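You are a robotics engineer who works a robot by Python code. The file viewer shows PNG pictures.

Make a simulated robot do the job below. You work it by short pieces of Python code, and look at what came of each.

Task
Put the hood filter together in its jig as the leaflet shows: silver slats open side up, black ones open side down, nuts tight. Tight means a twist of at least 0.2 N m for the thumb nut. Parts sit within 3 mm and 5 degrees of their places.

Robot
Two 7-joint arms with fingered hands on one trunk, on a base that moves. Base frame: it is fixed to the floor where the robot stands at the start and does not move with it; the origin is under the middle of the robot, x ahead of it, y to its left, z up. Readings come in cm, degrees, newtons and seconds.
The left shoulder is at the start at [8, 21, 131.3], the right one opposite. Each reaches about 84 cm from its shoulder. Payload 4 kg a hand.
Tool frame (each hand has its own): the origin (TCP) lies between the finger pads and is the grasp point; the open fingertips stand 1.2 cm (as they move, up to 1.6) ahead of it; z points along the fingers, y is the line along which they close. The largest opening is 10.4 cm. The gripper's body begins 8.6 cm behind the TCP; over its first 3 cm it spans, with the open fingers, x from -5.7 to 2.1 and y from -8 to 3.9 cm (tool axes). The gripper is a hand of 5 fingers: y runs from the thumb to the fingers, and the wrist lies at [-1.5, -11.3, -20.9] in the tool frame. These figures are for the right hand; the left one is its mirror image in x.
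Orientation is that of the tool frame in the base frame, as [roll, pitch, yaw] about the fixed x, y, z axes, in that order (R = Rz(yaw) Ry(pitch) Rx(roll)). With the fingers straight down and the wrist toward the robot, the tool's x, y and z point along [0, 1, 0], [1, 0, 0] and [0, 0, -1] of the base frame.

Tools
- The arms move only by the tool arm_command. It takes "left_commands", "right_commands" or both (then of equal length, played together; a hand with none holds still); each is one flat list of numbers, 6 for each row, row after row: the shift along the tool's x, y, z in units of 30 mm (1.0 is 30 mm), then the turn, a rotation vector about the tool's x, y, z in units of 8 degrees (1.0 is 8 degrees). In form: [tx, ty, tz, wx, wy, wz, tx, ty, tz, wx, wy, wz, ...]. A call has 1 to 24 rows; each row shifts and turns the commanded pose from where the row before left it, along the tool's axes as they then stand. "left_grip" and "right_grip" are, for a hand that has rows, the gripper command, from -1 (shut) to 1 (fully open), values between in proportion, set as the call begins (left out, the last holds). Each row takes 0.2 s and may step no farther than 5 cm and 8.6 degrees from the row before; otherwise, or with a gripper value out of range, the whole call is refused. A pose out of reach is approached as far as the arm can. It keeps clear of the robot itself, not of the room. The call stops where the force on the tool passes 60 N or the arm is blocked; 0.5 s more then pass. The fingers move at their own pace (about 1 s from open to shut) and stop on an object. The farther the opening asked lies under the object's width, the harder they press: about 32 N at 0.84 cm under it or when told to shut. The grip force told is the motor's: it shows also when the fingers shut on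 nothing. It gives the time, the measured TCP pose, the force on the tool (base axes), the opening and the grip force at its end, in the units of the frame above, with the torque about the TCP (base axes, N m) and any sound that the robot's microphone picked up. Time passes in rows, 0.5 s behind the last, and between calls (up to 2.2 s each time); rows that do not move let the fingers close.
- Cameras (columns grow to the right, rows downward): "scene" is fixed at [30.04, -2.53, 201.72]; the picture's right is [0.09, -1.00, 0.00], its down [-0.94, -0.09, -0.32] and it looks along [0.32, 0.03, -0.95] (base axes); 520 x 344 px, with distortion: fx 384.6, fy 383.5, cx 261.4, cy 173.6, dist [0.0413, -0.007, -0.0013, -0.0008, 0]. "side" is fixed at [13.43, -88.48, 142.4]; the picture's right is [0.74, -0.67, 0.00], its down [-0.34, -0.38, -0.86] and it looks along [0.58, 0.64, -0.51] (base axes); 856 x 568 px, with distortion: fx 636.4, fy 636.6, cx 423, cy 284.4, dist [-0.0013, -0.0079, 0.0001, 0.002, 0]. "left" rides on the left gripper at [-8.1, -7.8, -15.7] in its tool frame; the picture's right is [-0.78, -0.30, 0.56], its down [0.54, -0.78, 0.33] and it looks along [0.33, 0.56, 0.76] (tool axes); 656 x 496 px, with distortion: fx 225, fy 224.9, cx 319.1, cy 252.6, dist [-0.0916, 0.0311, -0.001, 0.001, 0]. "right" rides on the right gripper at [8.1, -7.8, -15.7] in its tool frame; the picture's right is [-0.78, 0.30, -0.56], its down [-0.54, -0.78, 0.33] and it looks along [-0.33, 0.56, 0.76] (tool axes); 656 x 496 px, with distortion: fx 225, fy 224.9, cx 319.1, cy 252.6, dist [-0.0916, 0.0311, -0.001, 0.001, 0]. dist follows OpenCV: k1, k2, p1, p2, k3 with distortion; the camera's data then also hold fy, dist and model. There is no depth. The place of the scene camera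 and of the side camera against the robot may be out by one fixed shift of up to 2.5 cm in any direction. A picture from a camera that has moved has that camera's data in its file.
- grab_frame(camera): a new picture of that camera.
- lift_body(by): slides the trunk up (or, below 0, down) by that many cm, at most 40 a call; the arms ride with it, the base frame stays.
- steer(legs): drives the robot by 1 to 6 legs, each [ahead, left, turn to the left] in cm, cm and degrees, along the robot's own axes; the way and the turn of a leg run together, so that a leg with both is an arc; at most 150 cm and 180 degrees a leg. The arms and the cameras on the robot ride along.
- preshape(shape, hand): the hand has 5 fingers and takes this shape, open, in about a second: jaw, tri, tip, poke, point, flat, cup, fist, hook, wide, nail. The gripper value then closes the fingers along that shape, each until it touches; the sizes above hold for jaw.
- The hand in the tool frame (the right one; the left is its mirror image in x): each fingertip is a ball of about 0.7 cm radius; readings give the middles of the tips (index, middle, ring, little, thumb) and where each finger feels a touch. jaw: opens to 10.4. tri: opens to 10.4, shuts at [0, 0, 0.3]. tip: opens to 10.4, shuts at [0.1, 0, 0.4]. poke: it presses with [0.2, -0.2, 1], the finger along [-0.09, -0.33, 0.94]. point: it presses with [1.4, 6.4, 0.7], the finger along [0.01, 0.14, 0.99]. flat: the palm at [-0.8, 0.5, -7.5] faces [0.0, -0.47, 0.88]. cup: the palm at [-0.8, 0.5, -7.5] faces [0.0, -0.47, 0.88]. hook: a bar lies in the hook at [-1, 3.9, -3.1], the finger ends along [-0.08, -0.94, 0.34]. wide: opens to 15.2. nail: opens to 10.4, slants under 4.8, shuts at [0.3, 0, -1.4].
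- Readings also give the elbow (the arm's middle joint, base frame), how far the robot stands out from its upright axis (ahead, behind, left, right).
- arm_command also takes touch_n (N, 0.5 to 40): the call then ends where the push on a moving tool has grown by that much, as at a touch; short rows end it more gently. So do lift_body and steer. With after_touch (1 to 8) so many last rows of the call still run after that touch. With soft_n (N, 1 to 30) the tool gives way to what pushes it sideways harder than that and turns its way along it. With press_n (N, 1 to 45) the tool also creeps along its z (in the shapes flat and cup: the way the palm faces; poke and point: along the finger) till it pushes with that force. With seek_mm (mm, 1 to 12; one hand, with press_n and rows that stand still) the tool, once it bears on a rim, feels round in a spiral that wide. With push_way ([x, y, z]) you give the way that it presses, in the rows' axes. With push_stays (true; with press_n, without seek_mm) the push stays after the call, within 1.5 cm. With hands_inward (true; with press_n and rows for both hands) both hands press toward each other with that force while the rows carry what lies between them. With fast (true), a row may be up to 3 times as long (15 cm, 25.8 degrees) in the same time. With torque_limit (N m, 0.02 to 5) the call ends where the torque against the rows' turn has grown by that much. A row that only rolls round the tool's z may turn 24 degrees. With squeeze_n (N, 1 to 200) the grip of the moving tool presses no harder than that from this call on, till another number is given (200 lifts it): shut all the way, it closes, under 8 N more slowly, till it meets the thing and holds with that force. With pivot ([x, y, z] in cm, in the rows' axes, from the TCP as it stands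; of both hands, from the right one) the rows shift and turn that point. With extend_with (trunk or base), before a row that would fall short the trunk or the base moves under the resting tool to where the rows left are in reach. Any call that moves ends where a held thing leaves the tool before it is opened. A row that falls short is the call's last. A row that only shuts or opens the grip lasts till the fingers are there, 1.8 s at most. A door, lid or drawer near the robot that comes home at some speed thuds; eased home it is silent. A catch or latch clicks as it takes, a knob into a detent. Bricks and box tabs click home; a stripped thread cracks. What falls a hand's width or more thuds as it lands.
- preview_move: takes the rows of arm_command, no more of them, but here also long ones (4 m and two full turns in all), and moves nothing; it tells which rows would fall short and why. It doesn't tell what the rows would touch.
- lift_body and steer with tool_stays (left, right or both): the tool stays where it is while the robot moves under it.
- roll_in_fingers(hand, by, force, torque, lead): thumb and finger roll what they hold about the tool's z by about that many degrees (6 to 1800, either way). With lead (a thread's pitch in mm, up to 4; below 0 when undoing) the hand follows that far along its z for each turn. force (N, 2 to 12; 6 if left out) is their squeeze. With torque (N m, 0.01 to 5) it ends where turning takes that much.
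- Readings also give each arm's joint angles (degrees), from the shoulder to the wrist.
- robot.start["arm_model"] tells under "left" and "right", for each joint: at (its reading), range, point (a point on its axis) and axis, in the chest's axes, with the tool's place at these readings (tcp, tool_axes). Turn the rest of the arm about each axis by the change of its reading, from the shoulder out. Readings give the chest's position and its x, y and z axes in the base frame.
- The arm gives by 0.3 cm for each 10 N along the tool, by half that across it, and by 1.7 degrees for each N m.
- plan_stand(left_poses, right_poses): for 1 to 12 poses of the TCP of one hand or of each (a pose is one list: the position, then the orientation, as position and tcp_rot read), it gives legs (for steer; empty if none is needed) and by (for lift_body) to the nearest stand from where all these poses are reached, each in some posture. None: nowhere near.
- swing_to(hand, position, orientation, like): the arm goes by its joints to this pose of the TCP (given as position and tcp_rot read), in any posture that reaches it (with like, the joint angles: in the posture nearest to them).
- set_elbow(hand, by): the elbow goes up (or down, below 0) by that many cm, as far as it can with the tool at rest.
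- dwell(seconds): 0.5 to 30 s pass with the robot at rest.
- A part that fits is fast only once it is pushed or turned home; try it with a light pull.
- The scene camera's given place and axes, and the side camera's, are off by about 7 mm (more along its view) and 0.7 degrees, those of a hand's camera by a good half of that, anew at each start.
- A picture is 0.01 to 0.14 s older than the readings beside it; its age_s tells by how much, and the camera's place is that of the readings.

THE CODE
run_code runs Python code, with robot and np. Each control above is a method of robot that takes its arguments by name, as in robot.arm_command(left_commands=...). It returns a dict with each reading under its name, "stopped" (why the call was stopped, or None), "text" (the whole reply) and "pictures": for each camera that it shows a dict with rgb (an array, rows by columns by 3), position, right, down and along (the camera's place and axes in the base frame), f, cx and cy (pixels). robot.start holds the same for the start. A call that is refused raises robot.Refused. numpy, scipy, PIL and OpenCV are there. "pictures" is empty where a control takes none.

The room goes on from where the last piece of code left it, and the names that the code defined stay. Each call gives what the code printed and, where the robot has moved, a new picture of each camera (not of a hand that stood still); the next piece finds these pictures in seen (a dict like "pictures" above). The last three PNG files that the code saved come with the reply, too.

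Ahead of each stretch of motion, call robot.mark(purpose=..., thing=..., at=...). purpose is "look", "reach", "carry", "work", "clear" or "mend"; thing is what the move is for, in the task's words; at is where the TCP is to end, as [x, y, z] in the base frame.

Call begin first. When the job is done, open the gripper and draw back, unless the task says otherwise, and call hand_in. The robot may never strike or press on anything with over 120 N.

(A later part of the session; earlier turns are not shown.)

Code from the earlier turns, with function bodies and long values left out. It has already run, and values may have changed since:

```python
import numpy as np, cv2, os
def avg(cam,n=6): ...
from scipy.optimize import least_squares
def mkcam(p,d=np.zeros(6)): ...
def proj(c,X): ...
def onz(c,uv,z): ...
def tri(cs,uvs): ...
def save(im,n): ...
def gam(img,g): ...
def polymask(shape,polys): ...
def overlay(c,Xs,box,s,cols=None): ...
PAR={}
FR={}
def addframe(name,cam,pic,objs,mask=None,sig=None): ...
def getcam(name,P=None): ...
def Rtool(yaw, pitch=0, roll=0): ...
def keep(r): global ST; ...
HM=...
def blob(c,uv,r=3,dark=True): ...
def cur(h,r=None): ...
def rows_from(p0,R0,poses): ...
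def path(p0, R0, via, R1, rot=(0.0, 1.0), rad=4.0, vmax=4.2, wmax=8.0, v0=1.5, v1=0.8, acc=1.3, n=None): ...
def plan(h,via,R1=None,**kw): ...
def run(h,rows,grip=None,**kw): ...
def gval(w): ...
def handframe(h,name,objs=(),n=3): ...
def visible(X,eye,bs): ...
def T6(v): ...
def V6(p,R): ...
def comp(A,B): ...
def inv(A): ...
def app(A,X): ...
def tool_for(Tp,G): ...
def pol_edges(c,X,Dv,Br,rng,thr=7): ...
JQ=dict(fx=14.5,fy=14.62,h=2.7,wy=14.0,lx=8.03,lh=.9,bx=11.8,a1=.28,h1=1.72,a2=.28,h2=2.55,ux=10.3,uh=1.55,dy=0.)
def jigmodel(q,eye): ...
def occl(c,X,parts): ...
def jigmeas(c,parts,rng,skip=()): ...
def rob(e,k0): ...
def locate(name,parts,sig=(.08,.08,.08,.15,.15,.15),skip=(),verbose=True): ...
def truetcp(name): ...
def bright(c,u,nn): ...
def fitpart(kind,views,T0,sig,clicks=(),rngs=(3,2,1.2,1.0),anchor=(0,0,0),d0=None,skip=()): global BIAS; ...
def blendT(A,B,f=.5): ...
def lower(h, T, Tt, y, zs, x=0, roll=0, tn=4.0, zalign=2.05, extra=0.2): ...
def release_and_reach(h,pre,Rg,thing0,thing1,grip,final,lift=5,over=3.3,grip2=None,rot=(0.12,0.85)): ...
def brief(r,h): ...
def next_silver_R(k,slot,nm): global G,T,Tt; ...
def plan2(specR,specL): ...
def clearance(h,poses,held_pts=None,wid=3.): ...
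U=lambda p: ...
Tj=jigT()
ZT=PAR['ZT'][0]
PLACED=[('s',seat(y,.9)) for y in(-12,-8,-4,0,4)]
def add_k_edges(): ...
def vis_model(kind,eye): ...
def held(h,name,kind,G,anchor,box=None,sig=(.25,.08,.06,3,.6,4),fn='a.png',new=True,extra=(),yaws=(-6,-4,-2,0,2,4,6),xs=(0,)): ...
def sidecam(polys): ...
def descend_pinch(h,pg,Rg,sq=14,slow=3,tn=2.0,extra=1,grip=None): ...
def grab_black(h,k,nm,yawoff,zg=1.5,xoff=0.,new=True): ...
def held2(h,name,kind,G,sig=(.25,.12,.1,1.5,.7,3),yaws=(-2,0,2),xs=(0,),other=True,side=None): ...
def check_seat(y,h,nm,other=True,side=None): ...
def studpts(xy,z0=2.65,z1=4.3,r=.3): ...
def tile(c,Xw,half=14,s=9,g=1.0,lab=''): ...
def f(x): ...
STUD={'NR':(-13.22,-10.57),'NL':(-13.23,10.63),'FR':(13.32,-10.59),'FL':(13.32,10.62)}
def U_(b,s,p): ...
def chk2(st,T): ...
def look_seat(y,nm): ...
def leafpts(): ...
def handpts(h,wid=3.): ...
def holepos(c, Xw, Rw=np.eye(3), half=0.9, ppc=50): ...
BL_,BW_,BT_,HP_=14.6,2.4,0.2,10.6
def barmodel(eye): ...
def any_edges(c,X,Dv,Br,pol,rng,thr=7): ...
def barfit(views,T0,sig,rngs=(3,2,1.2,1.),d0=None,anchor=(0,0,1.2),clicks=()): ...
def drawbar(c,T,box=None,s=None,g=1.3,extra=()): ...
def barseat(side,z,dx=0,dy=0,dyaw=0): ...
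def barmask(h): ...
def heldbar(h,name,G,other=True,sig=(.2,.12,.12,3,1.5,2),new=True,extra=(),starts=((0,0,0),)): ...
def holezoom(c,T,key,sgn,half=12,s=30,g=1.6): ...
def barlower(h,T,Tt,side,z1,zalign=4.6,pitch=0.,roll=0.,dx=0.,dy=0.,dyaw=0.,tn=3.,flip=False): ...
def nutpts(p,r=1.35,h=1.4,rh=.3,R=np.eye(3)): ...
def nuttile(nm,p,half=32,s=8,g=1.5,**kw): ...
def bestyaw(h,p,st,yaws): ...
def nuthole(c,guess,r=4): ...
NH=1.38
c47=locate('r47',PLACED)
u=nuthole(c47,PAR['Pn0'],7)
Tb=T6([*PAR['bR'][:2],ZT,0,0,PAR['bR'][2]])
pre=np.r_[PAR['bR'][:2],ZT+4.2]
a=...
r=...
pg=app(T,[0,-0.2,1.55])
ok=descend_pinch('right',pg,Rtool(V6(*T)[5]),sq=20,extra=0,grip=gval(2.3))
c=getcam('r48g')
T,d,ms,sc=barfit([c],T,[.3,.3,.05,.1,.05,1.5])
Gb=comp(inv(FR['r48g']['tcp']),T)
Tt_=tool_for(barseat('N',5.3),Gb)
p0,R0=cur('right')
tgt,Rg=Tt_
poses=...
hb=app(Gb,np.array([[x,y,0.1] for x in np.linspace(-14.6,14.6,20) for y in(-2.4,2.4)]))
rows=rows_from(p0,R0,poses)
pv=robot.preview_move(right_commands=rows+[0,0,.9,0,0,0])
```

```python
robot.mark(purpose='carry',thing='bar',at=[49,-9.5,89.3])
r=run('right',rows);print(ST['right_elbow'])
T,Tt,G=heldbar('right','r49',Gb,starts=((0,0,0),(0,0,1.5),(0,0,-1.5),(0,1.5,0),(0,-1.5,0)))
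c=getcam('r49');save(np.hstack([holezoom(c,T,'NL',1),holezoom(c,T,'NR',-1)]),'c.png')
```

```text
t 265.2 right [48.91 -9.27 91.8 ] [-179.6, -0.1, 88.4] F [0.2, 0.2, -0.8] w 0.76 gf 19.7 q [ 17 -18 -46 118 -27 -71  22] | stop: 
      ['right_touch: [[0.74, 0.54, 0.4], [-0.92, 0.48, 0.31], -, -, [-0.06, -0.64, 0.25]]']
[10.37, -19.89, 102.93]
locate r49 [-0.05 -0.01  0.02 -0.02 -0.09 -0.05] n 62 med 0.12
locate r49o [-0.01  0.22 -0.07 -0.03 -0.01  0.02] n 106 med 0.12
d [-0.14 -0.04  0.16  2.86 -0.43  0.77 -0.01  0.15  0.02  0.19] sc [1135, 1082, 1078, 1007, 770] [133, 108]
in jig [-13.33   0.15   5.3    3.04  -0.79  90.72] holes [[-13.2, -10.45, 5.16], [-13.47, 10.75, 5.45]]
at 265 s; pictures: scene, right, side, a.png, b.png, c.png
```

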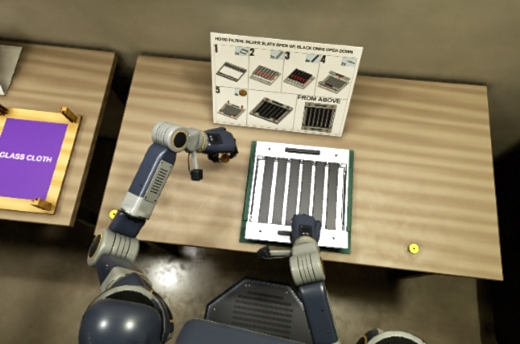

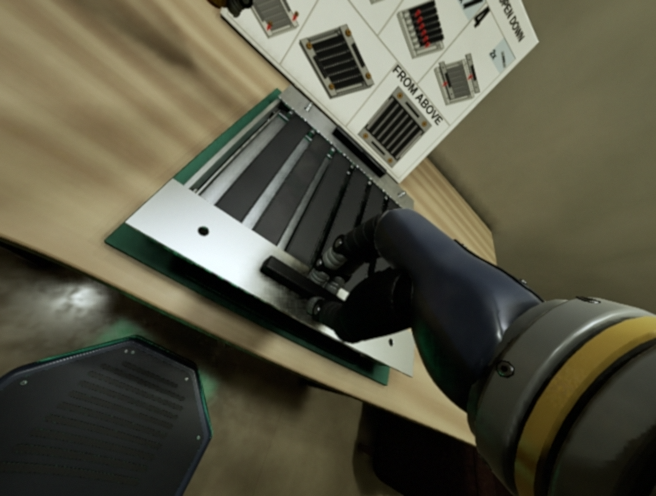

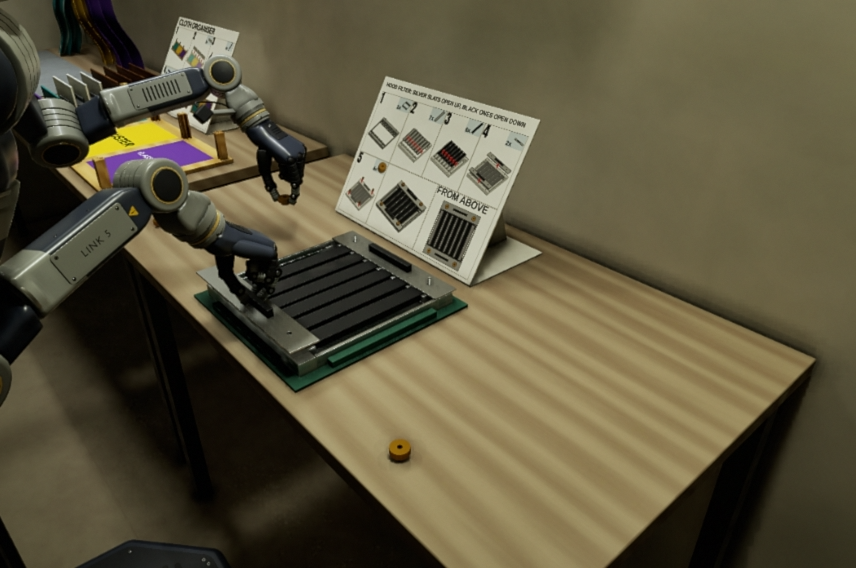

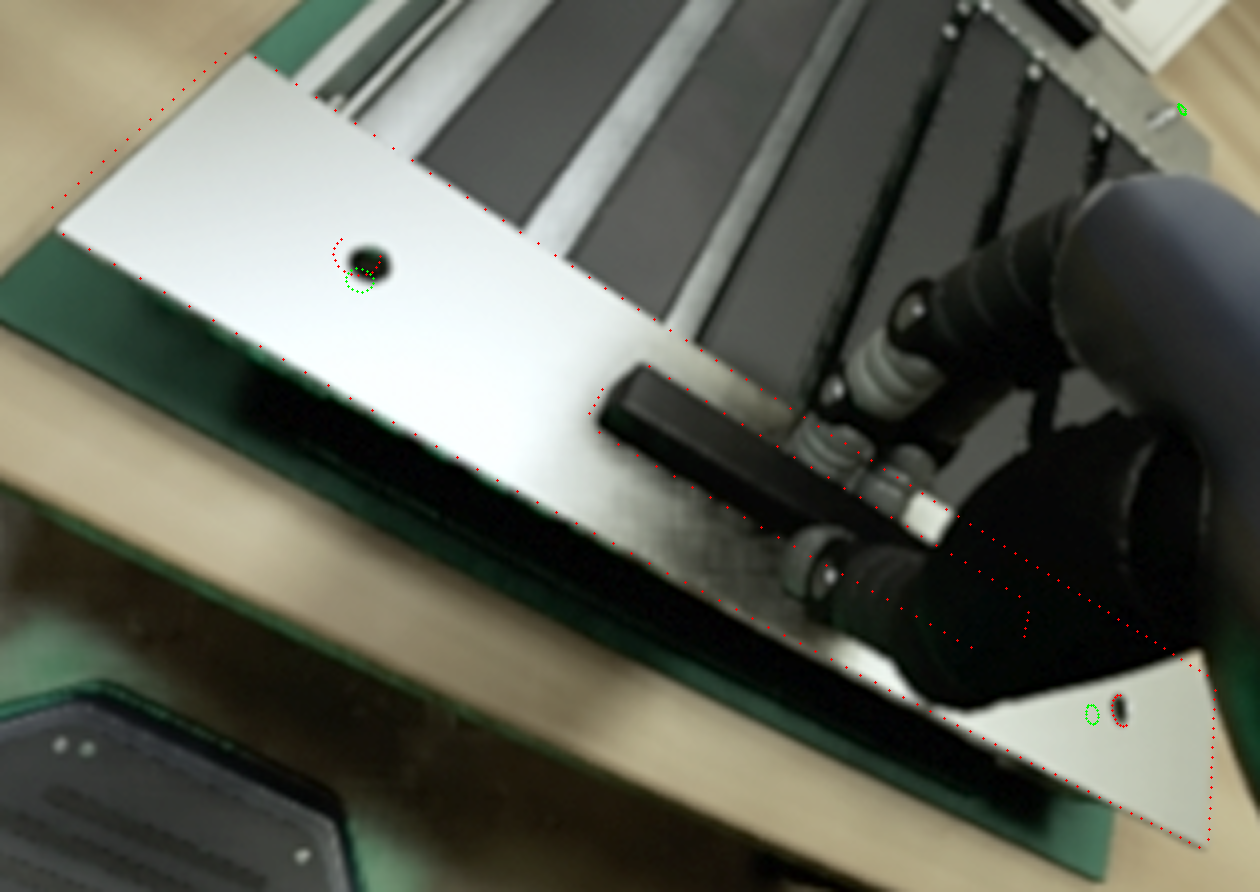

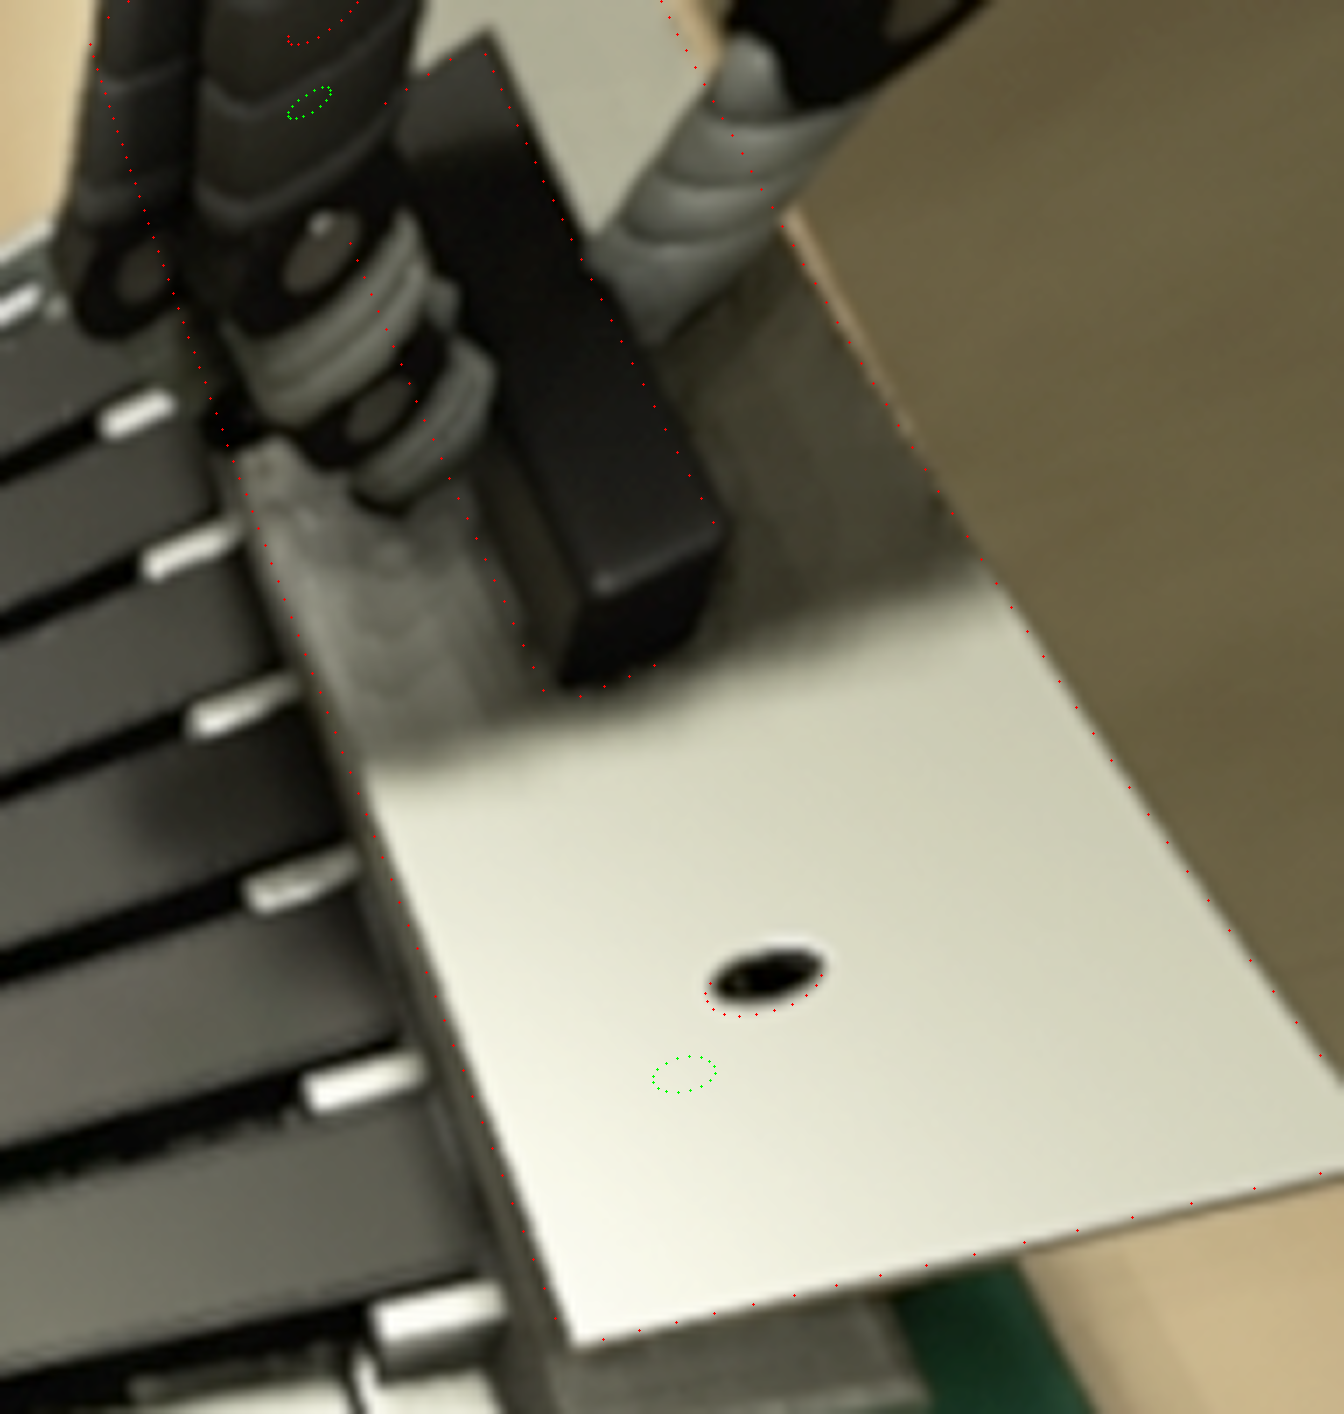

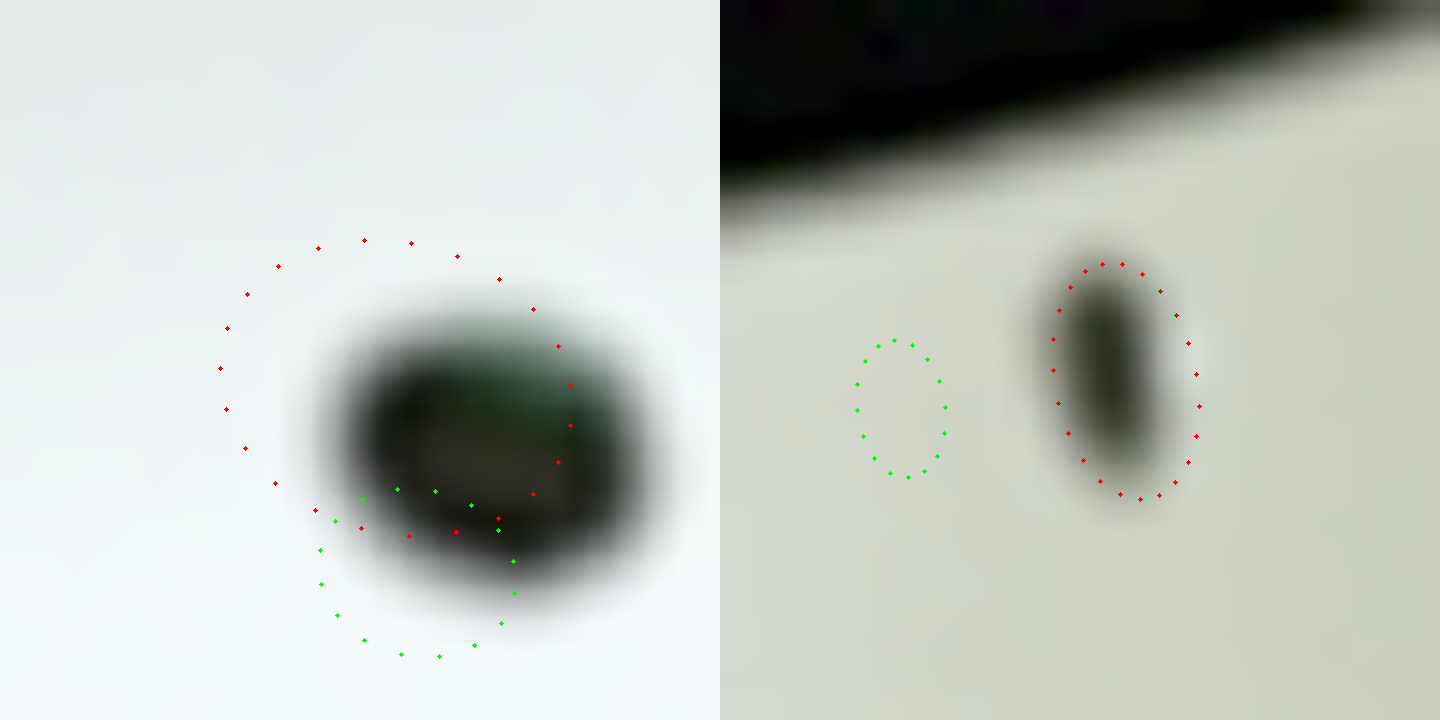

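```python
st=np.vstack([app(Tj,studpts(v,z0=2.85,z1=4.22,r=.25)) for k,v in STUD.items() if k[0]=='F'])
for nm,fn,bx,s in(('r49','a.png',(90,70,430,400),4),('r49o','b.png',(280,0,656,280),4)):
    c=locate(nm,PLACED+[('b',T)]); Xw,u=c['dbg']
    save(overlay(dict(c,rgb=gam(c['rgb'],1.3)),[Xw,st],bx,s,[(255,0,0),(0,255,0)]),fn)
sp=avg('side',6); addframe('side49','side',sp,[]); cs=getcam('side49')
save(drawbar(cs,T,(185,235,345,380),9,extra=[np.vstack([app(Tj,studpts(v,z0=2.6,z1=4.22,r=.25)) for k,v in STUD.items() if k[0]=='N'])]),'c.png')
```

```text
locate r49 [-0.05 -0.01  0.02 -0.02 -0.09 -0.04] n 63 med 0.12
locate r49o [-0.02  0.22 -0.06 -0.04 -0.02  0.02] n 108 med 0.12
at 265 s; pictures: a.png, b.png, c.png
```

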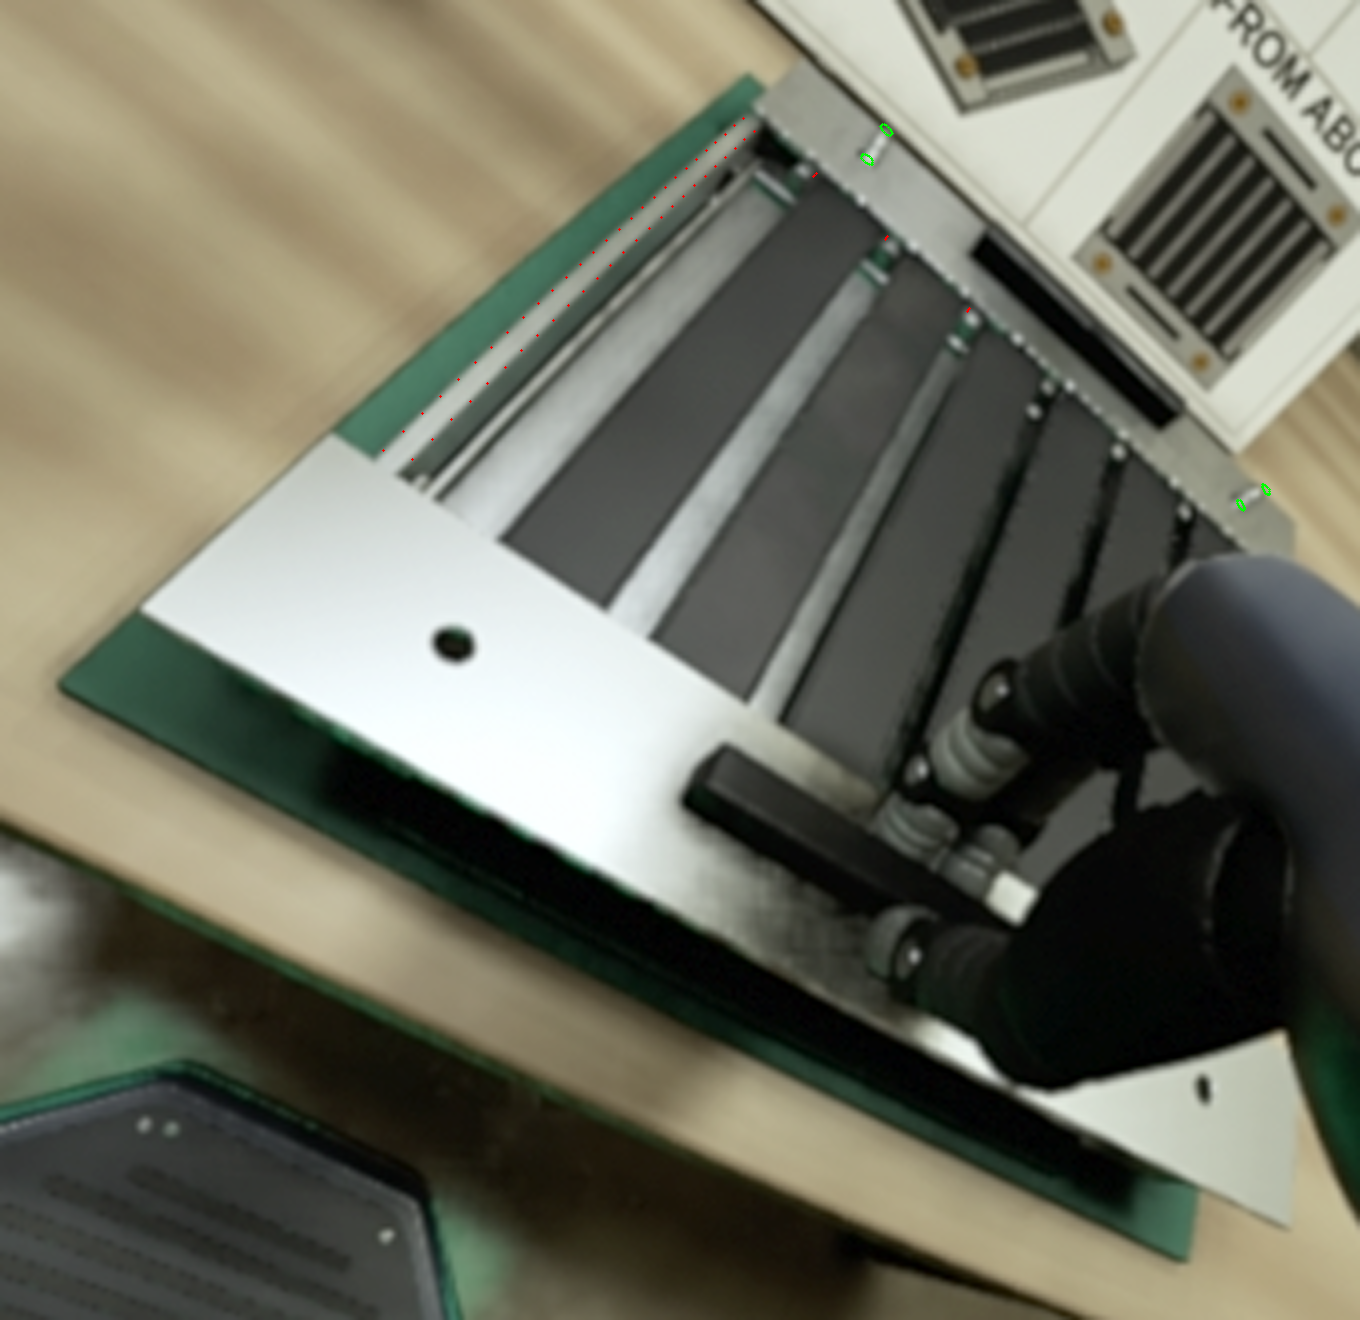

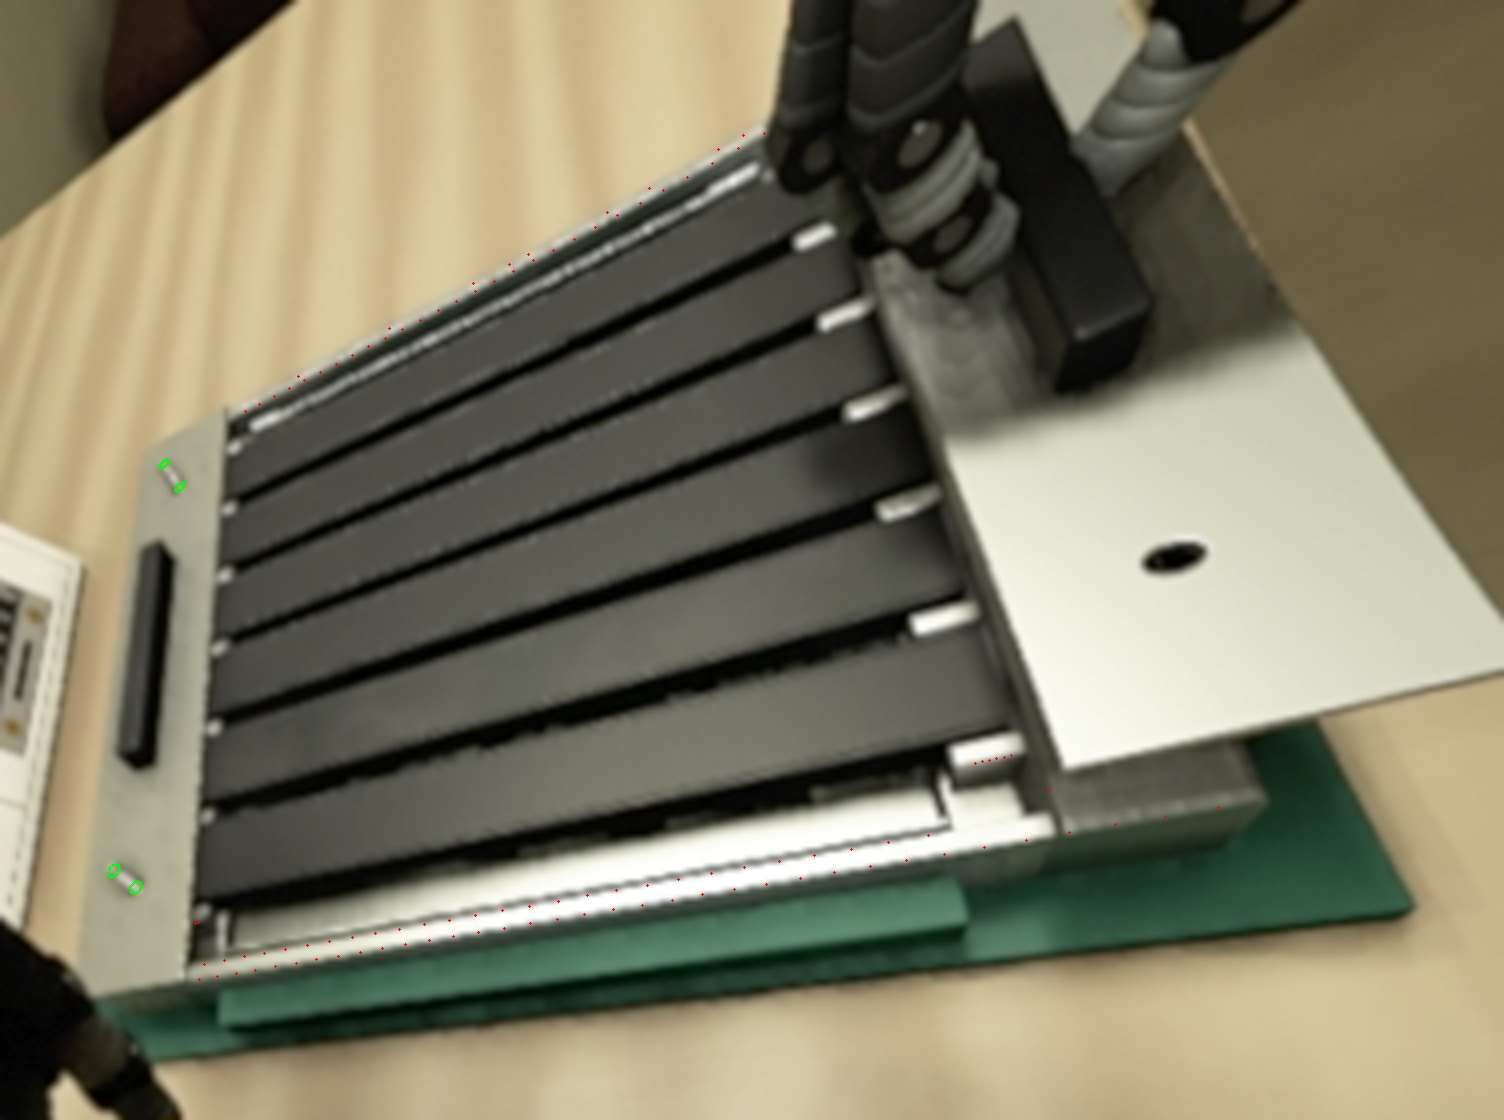

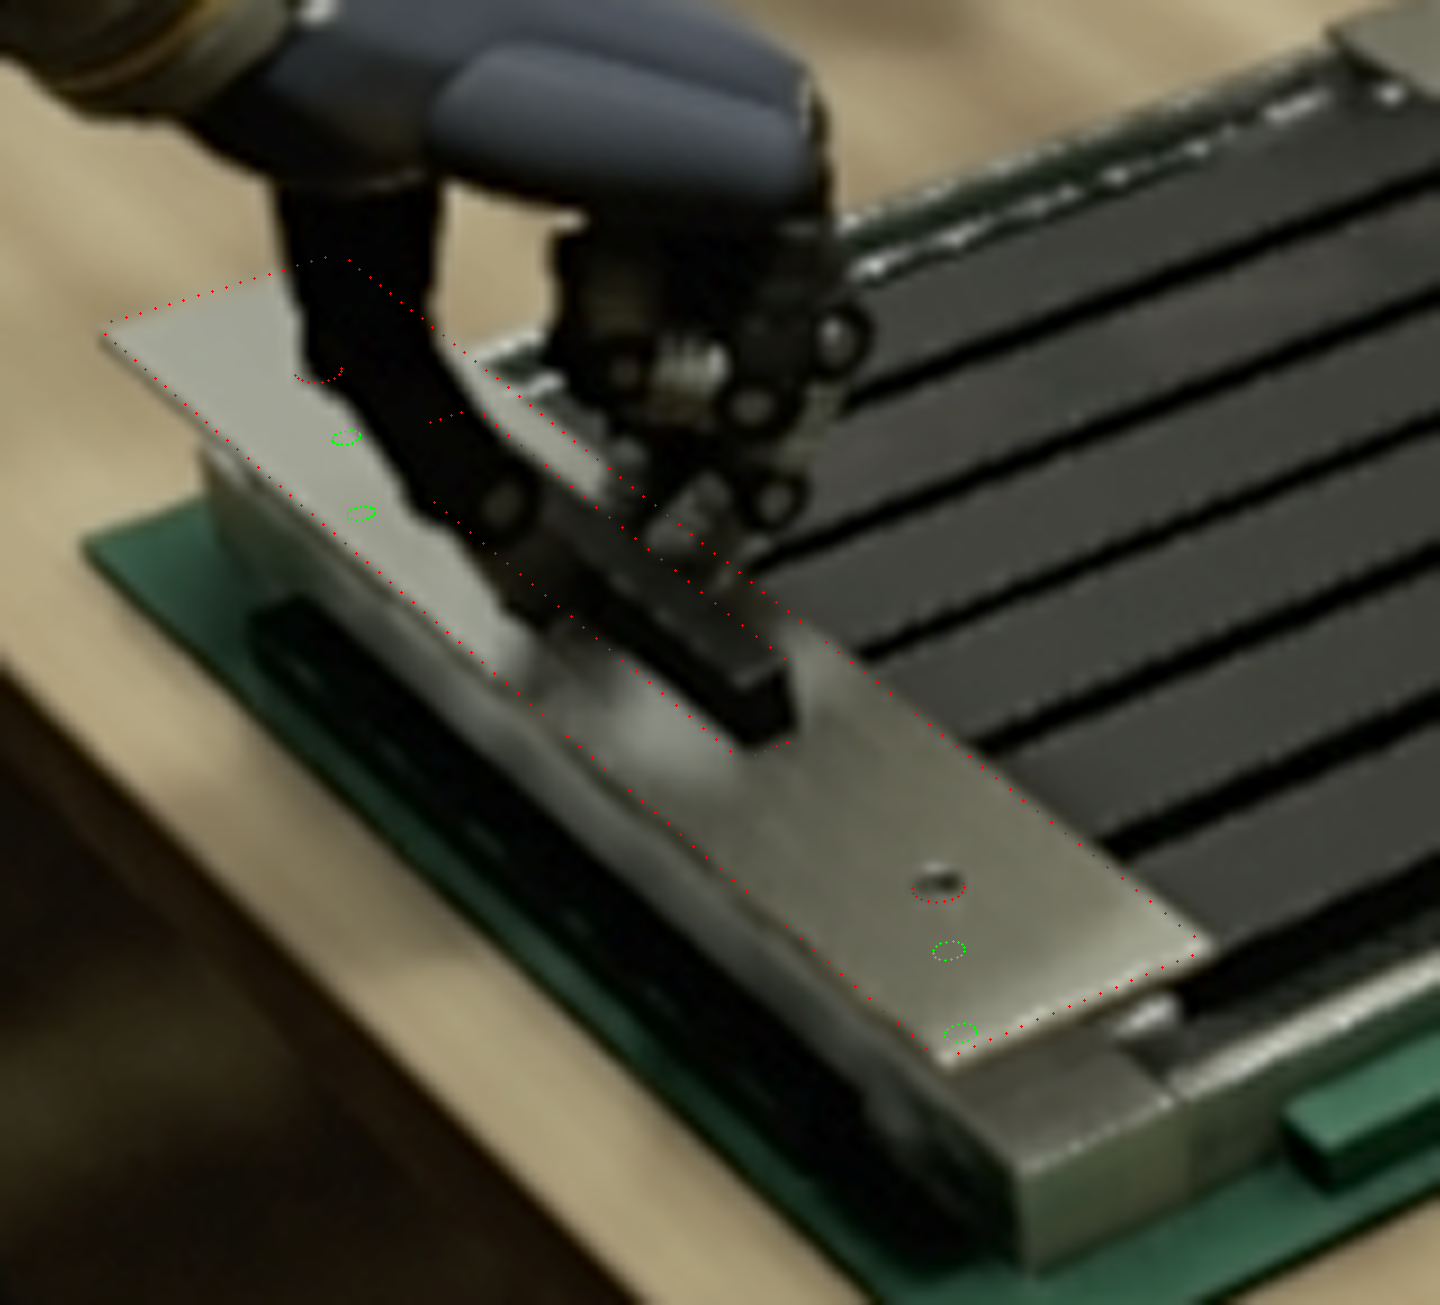

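```python
def greenmodel(g,eye):
    X=[];Dv=[];Br=[]
    for s,b in((-1,g[0]),(1,g[1])):
        z=0 if eye[0]*s>abs(b) else g[4]
        for y in np.linspace(g[2]+.4,g[3]-.4,45): X.append((b,y,z));Dv.append((0,1,0));Br.append((s,0,0))
    for s,b in((-1,g[2]),(1,g[3])):
        z=0 if eye[1]*s>abs(b) else g[4]
        for x in np.linspace(g[0]+.4,g[1]-.4,45): X.append((x,b,z));Dv.append((1,0,0));Br.append((0,s,0))
    return np.array(X,float),np.array(Dv,float),np.array(Br,float)
def greenmeas(c,g,rng,parts):
    eye=app(inv(Tj),c['t']); X,Dv,Br=greenmodel(g,eye); Xw=app(Tj,X)
    u,nn,ok=pol_edges(c,Xw,Dv@Tj[1].T,Br@Tj[1].T,rng,12)
    ok&=visible(X,eye,np.array([[-14.7,14.7,-14.8,14.8,0,2.7]]))&occl(c,Xw,[p for p in parts if p[0]=='b'])
    h,w=c['rgb'].shape[:2]; q=np.clip(np.round(u+2.5*nn).astype(int),0,[w-1,h-1]); o=c['rgb'][q[:,1],q[:,0]].astype(float)
    q=np.clip(np.round(u-2.5*nn).astype(int),0,[w-1,h-1]); i=c['rgb'][q[:,1],q[:,0]].astype(float)
    ok&=(o[:,0]>o[:,1])&(o[:,0]>70)&(i[:,1]>i[:,0])
    return eye,ok,u[ok],nn[ok]
print(PAR['jd'])
fr=['r18','r22','r24','l27','l33','l38','l19','c30r','l33o','l31','l4b','r16d']
g=np.array([-17.1,17.1,-17.2,17.2,.35,0.1])
for rng in(6,3,1.5):
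    M=[(getcam(n),)+greenmeas(getcam(n),g,rng,[]) for n in fr]
    def f(g): return np.concatenate([rob(((proj(c,app(Tj,greenmodel(g,eye)[0][ok]))-u)*nn).sum(1)-g[5],.3*rng) for c,eye,ok,u,nn in M])
    s_=least_squares(f,g);g=s_.x;print(g,[len(m[3]) for m in M],np.median(abs(s_.fun)))
GQ=g
for (c,eye,ok,u,nn),n in zip(M,fr):
    e=((proj(c,app(Tj,greenmodel(g,eye)[0][ok]))-u)*nn).sum(1)-g[5]; sd=np.repeat(np.arange(4),45)[ok]
    print(n,[round(float(np.median(e[sd==k])),2) if (sd==k).sum()>3 else None for k in range(4)])
```

```text
[16.41  0.3  14.47 14.63  2.72 14.04  8.01  0.93 11.85]
[-16.45  16.55 -16.56  16.53   0.64  -0.11] [27, 42, 38, 1, 33, 33, 71, 94, 94, 98, 31, 20] 0.2770180731283848
[-16.5   16.55 -16.6   16.62   0.55   0.17] [75, 83, 81, 52, 83, 75, 45, 74, 75, 104, 92, 41] 0.2528528240690566
[-16.51  16.53 -16.6   16.63   0.53   0.1 ] [75, 82, 82, 25, 82, 48, 39, 76, 75, 96, 92, 38] 0.21077107254291336
r18 [-0.21, None, 0.01, None]
r22 [-0.09, None, -0.19, None]
r24 [-0.19, None, -0.07, None]
l27 [0.82, None, None, None]
l33 [0.14, None, None, -0.14]
l38 [-0.24, None, None, None]
l19 [0.5, -1.72, None, 0.85]
c30r [-0.19, None, 0.28, None]
l33o [-0.12, None, 0.23, None]
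l31 [-1.49, -0.37, None, 0.91]
l4b [0.21, None, None, -0.14]
r16d [-0.01, None, None, None]
at 265 s; pictures: none, as the robot has not moved
```

```python
def locate(name,parts,sig=(.1,.1,.1,.15,.15,.15),skip=(),verbose=True,pts=()):
    F=FR[name];PAR['e_'+name]=np.zeros(6)
    for rng in(2.5,1.5,1.0):
        c0=getcam(name)
        eye,ok,u,nn,tg=jigmeas(c0,parts,rng,skip); Xw=app(Tj,jigmodel(JQ,eye)[0][ok])
        eye,ok2,u2,nn2=greenmeas(c0,GQ,rng,parts); X2=app(Tj,greenmodel(GQ,eye)[0][ok2])
        def f(d):
            c=mkcam(F['pic'],PAR[F['cam']]+d)
            if F['cam'] in('scene','side'): c['t']=c['t']+PAR['shift']
            return np.concatenate([d/np.array(sig)*.4,rob(((proj(c,Xw)-u)*nn).sum(1),.3*rng)*np.where(tg>=5,1.,.5),rob(((proj(c,X2)-u2)*nn2).sum(1)-GQ[5],.3*rng)*.4]+[(proj(c,x)-q)*1.5 for x,q in pts])
        s_=least_squares(f,PAR['e_'+name]); PAR['e_'+name]=s_.x
    c=getcam(name); e=((proj(c,Xw)-u)*nn).sum(1); e2=((proj(c,X2)-u2)*nn2).sum(1)-GQ[5]
    if verbose: print('locate',name,s_.x,'n',len(u),len(u2),'med',round(np.median(abs(e)),2),round(np.median(abs(e2)),2) if len(e2) else None)
    c['dbg']=(np.vstack([Xw,X2]),u); return c
P_=PLACED+[('b',T)]
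cr_=locate('r49',P_);cl=locate('r49o',P_);FR['side49']['mask']=polymask((568,856),[[(150,150),(290,230),(285,300),(270,322),(215,300),(212,262),(150,240)]]);cs=locate('side49',P_,sig=(.05,.05,.05,.05,.05,.05))
Tt=truetcp('r49')
uL=blob(cr_,(203,231),9);uR=blob(cr_,(391,342),4);uo=blob(cl,(573,139),12);print(uL,uR,uo)
print('NL hole top',app(inv(Tj),tri([cr_,cl],[uL,uo])))
clk=[(cr_,np.array([HP_,0,.15]),uL),(cl,np.array([HP_,0,.15]),uo)]
for vs in([cr_],[cr_,cl],[cr_,cs],[cr_,cl,cs]):
    T2,d,ms,sc=barfit(vs,comp(Tt,Gb),(.2,.12,.12,3,1.5,2),clicks=[k for k in clk if any(k[0] is v for v in vs)],rngs=(2,1.2,1.))
    Tl=comp(inv(Tj),T2);print(len(vs),d[:6],V6(*Tl),app(Tl,np.array([[-HP_,0,0],[HP_,0,0]])).round(2).tolist(),round(sc))
st=np.vstack([app(Tj,studpts(v,z0=4.22,z1=4.22,r=.25)) for v in STUD.values()])
save(drawbar(cr_,T2,extra=[st]),'a.png');save(drawbar(cl,T2,extra=[st]),'b.png');save(np.hstack([holezoom(cr_,T2,'NL',1),holezoom(cr_,T2,'NR',-1)]),'c.png')
```

```text
locate r49 [-0.06  0.07 -0.05 -0.02 -0.11 -0.1 ] n 62 65 med 0.12 0.28
locate r49o [-0.03  0.23 -0.09 -0.03 -0.    0.02] n 107 42 med 0.12 0.15
locate side49 [ 0.01  0.04 -0.01 -0.05  0.01 -0.  ] n 104 98 med 0.26 0.09
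[202.93 230.72] [390.39 341.83] [573.05 139.1 ]
NL hole top [-13.55  10.52   5.5 ]
1 [-0.38 -0.13 -0.03  2.73 -0.73  0.92] [-13.35  -0.09   5.13   2.94  -1.08  90.91] [[-13.18, -10.69, 4.93], [-13.52, 10.51, 5.33]] 962
2 [-0.36 -0.07  0.04  2.04 -0.55  0.86] [-13.39  -0.07   5.19   2.25  -0.89  90.86] [[-13.23, -10.67, 5.03], [-13.55, 10.52, 5.36]] 1051
2 [-0.35 -0.1   0.03  2.34 -0.31  0.77] [-13.37  -0.07   5.19   2.55  -0.66  90.76] [[-13.23, -10.67, 5.07], [-13.51, 10.53, 5.31]] 1427
3 [-0.35 -0.06  0.07  1.77 -0.36  0.84] [-13.4   -0.07   5.23   1.98  -0.7   90.83] [[-13.24, -10.67, 5.1], [-13.55, 10.53, 5.36]] 1509
at 265 s; pictures: a.png, b.png, c.png
```

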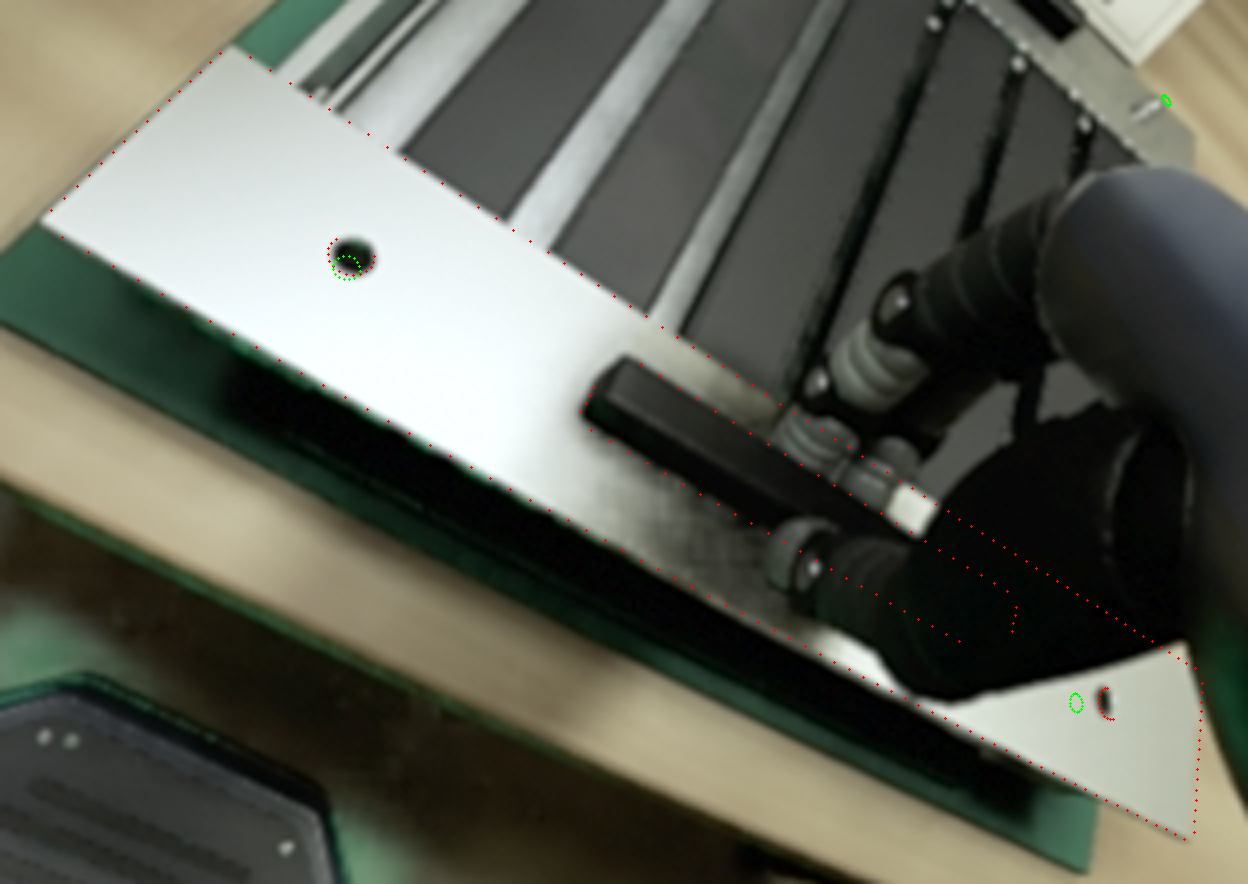

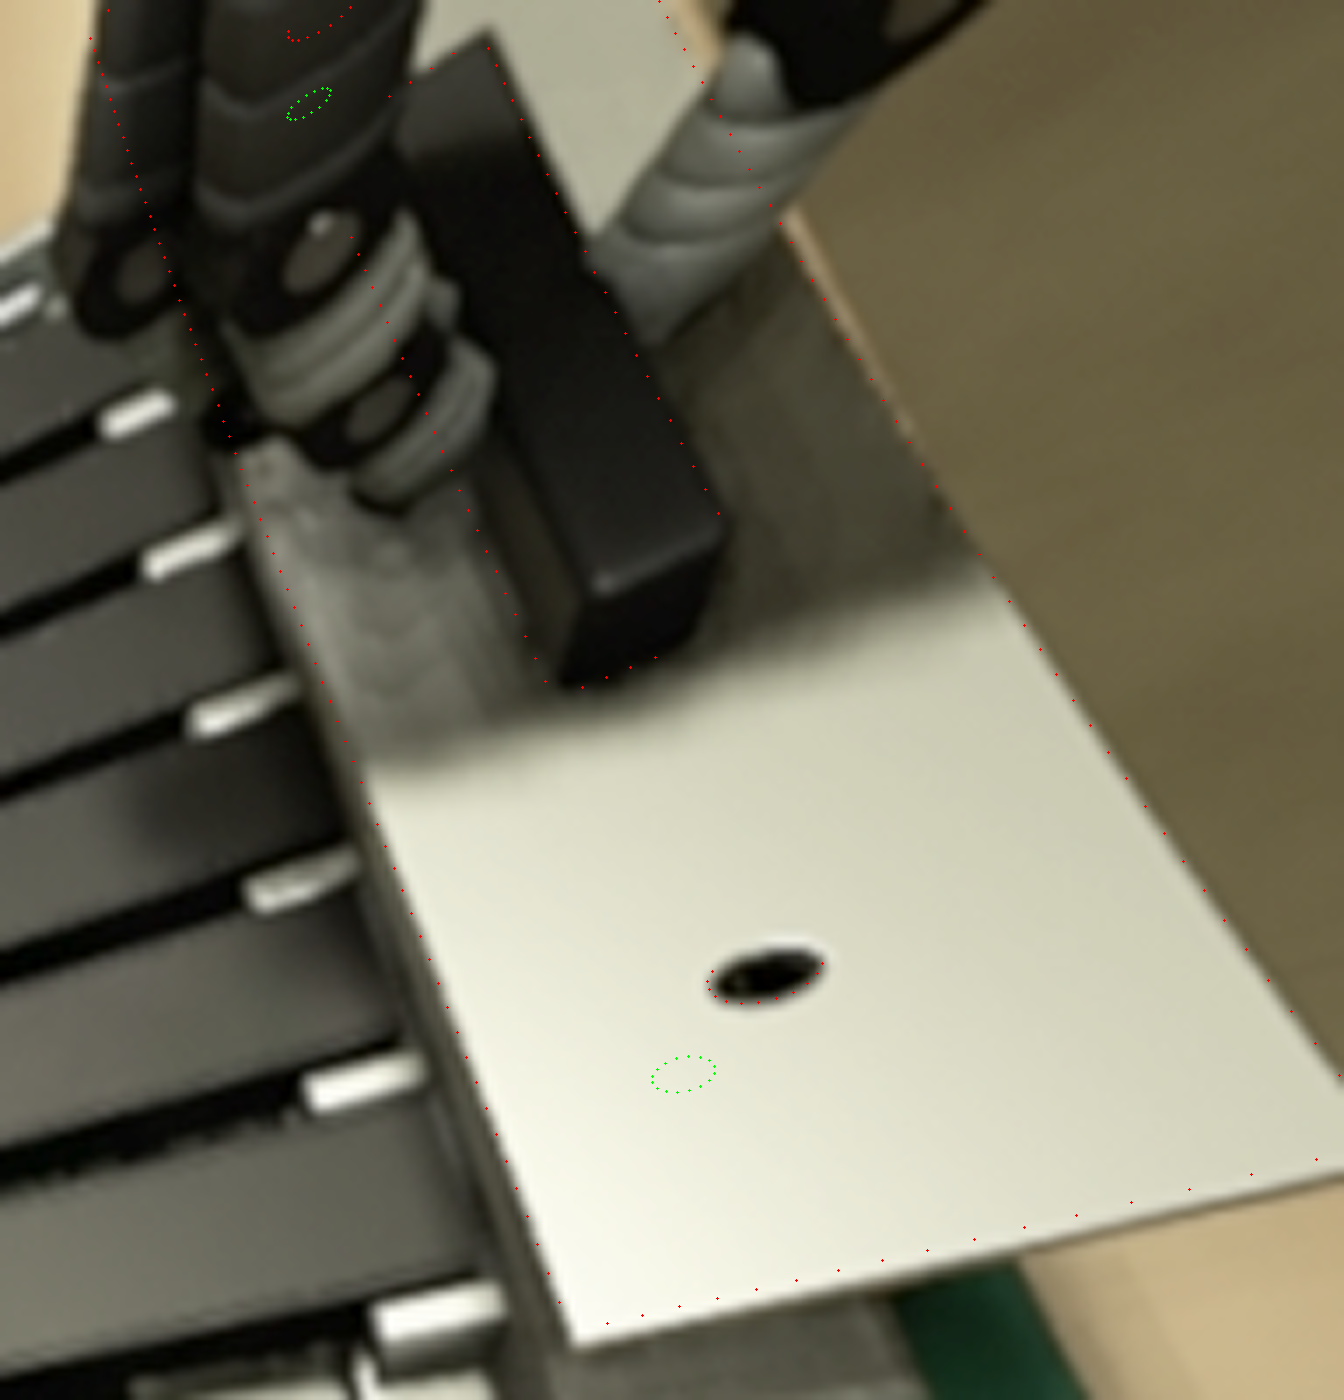

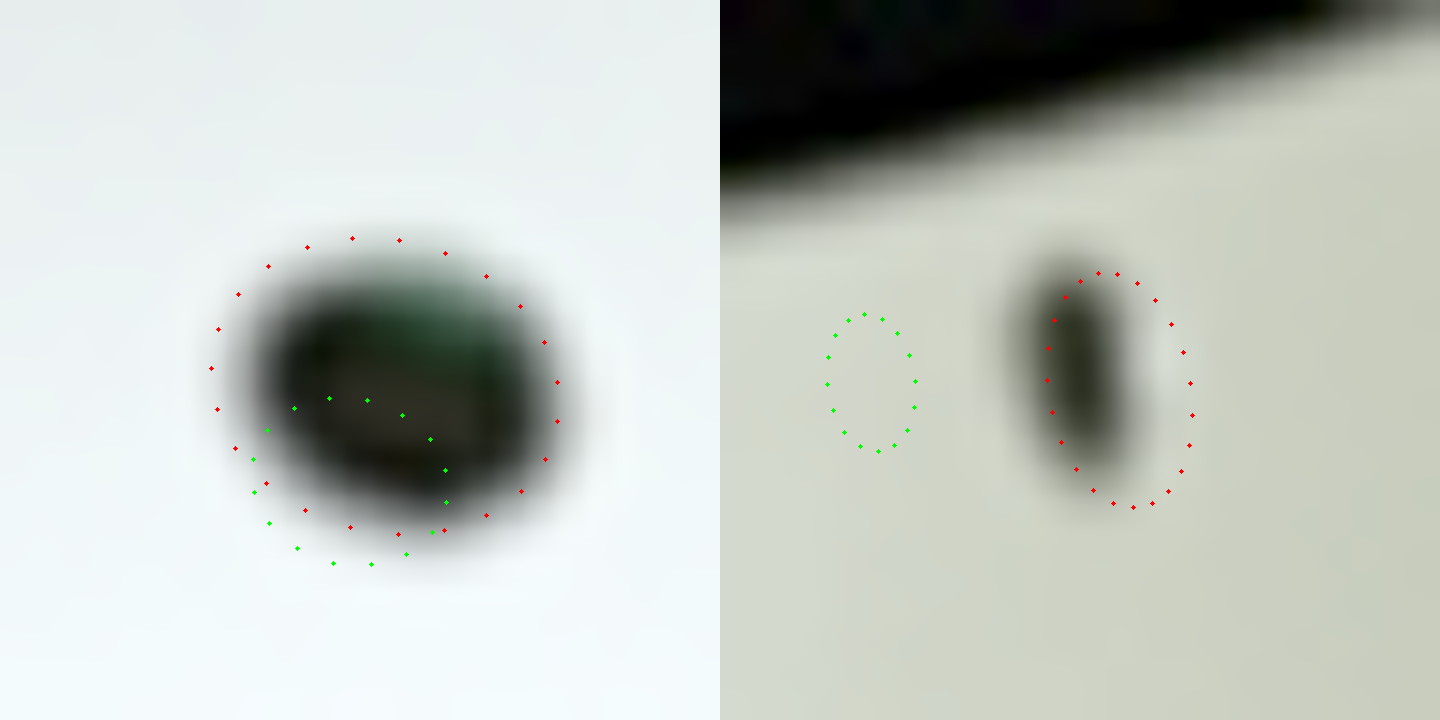

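```python
print(app(inv(FR['r49']['tcp']),np.array(FR['r49']['pic']['position'])),app(inv(FR['r48g']['tcp']),np.array(FR['r48g']['pic']['position'])))
def handframe(h,name,objs=(),n=3):
    fr=[robot.grab_frame(camera=h) for i in range(n)]; p=dict(fr[-1]['pictures'][h])
    p['rgb']=np.mean([f['pictures'][h]['rgb'].astype(float) for f in fr],0).round().astype(np.uint8)
    addframe(name,h,p,list(objs),HM[h]); src=fr[-1] if h+'_position' in fr[-1] else ST
    FR[name]['tcp']=cur(h,src); FR[name]['tips']=np.array(src[h+'_fingertips']); return getcam(name)
T=comp(Tj,T6([-13.36,-0.05,5.21,2.2,-0.7,90.78]))
r=barlower('right',T,Tt,'N',4.5,zalign=4.5,pitch=0.2,roll=0.5,dx=-0.02,dyaw=0.05,tn=3)
G=comp(inv(Tt),T2)
def heldbarN(name,G):
    handframe('right',name,[],6); FR[name]['mask']=barmask('right'); handframe('left',name+'o',[],4)
    P_=PLACED+[('b',comp(FR[name]['tcp'],G))]
    cr_=locate(name,P_);cl=locate(name+'o',P_);Tt=truetcp(name)
    sp=avg('side',4); addframe(name+'s','side',sp,[]); FR[name+'s']['mask']=FR['side49']['mask']; PAR['e_'+name+'s']=PAR['e_side49']; cs=getcam(name+'s')
    clk=[(cr_,np.array([HP_,0,.15]),blob(cr_,(203,231),9))]
    T,d,ms,sc=barfit([cr_,cl,cs],comp(Tt,G),(.3,.15,.15,2,1.5,1.5),clicks=clk,rngs=(2,1.2,1.))
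    Tl=comp(inv(Tj),T);print(d[:6],V6(*Tl),app(Tl,np.array([[-HP_,0,0],[HP_,0,0]])).round(2).tolist(),round(sc))
    save(drawbar(cr_,T,extra=[st]),'a.png');save(drawbar(cs,T,(185,235,345,380),8,extra=[st]),'b.png');save(np.hstack([holezoom(cr_,T,'NL',1),holezoom(cr_,T,'NR',-1)]),'c.png')
    return T,Tt,comp(inv(Tt),T)
T,Tt,G=heldbarN('r50',Gb)
```

```text
[  8.01  -7.72 -15.67] [  8.3   -7.86 -15.75]
t 266.2 right [48.95 -9.18 91.16] [178.6, 0.8, 88.0] F [0.5, 1.1, -1.6] w 0.76 gf 20.2 q [ 16 -20 -46 117 -30 -67  24] | stop: 
      ['right_touch: [[0.78, 0.46, 0.43], [-0.92, 0.47, 0.29], -, -, [0.03, -0.71, 0.19]]']
locate r50 [-0.04  0.    0.13  0.03 -0.09 -0.1 ] n 66 75 med 0.31 0.18
locate r50o [-0.03  0.22 -0.08 -0.06 -0.01 -0.  ] n 103 41 med 0.09 0.2
[-0.2   0.1   0.09  1.68 -0.23  0.67] [-13.28   0.11   4.51   0.06   0.36  90.31] [[-13.23, -10.49, 4.57], [-13.34, 10.71, 4.44]] 1572
at 266 s; pictures: scene, right, side, a.png, b.png, c.png
```

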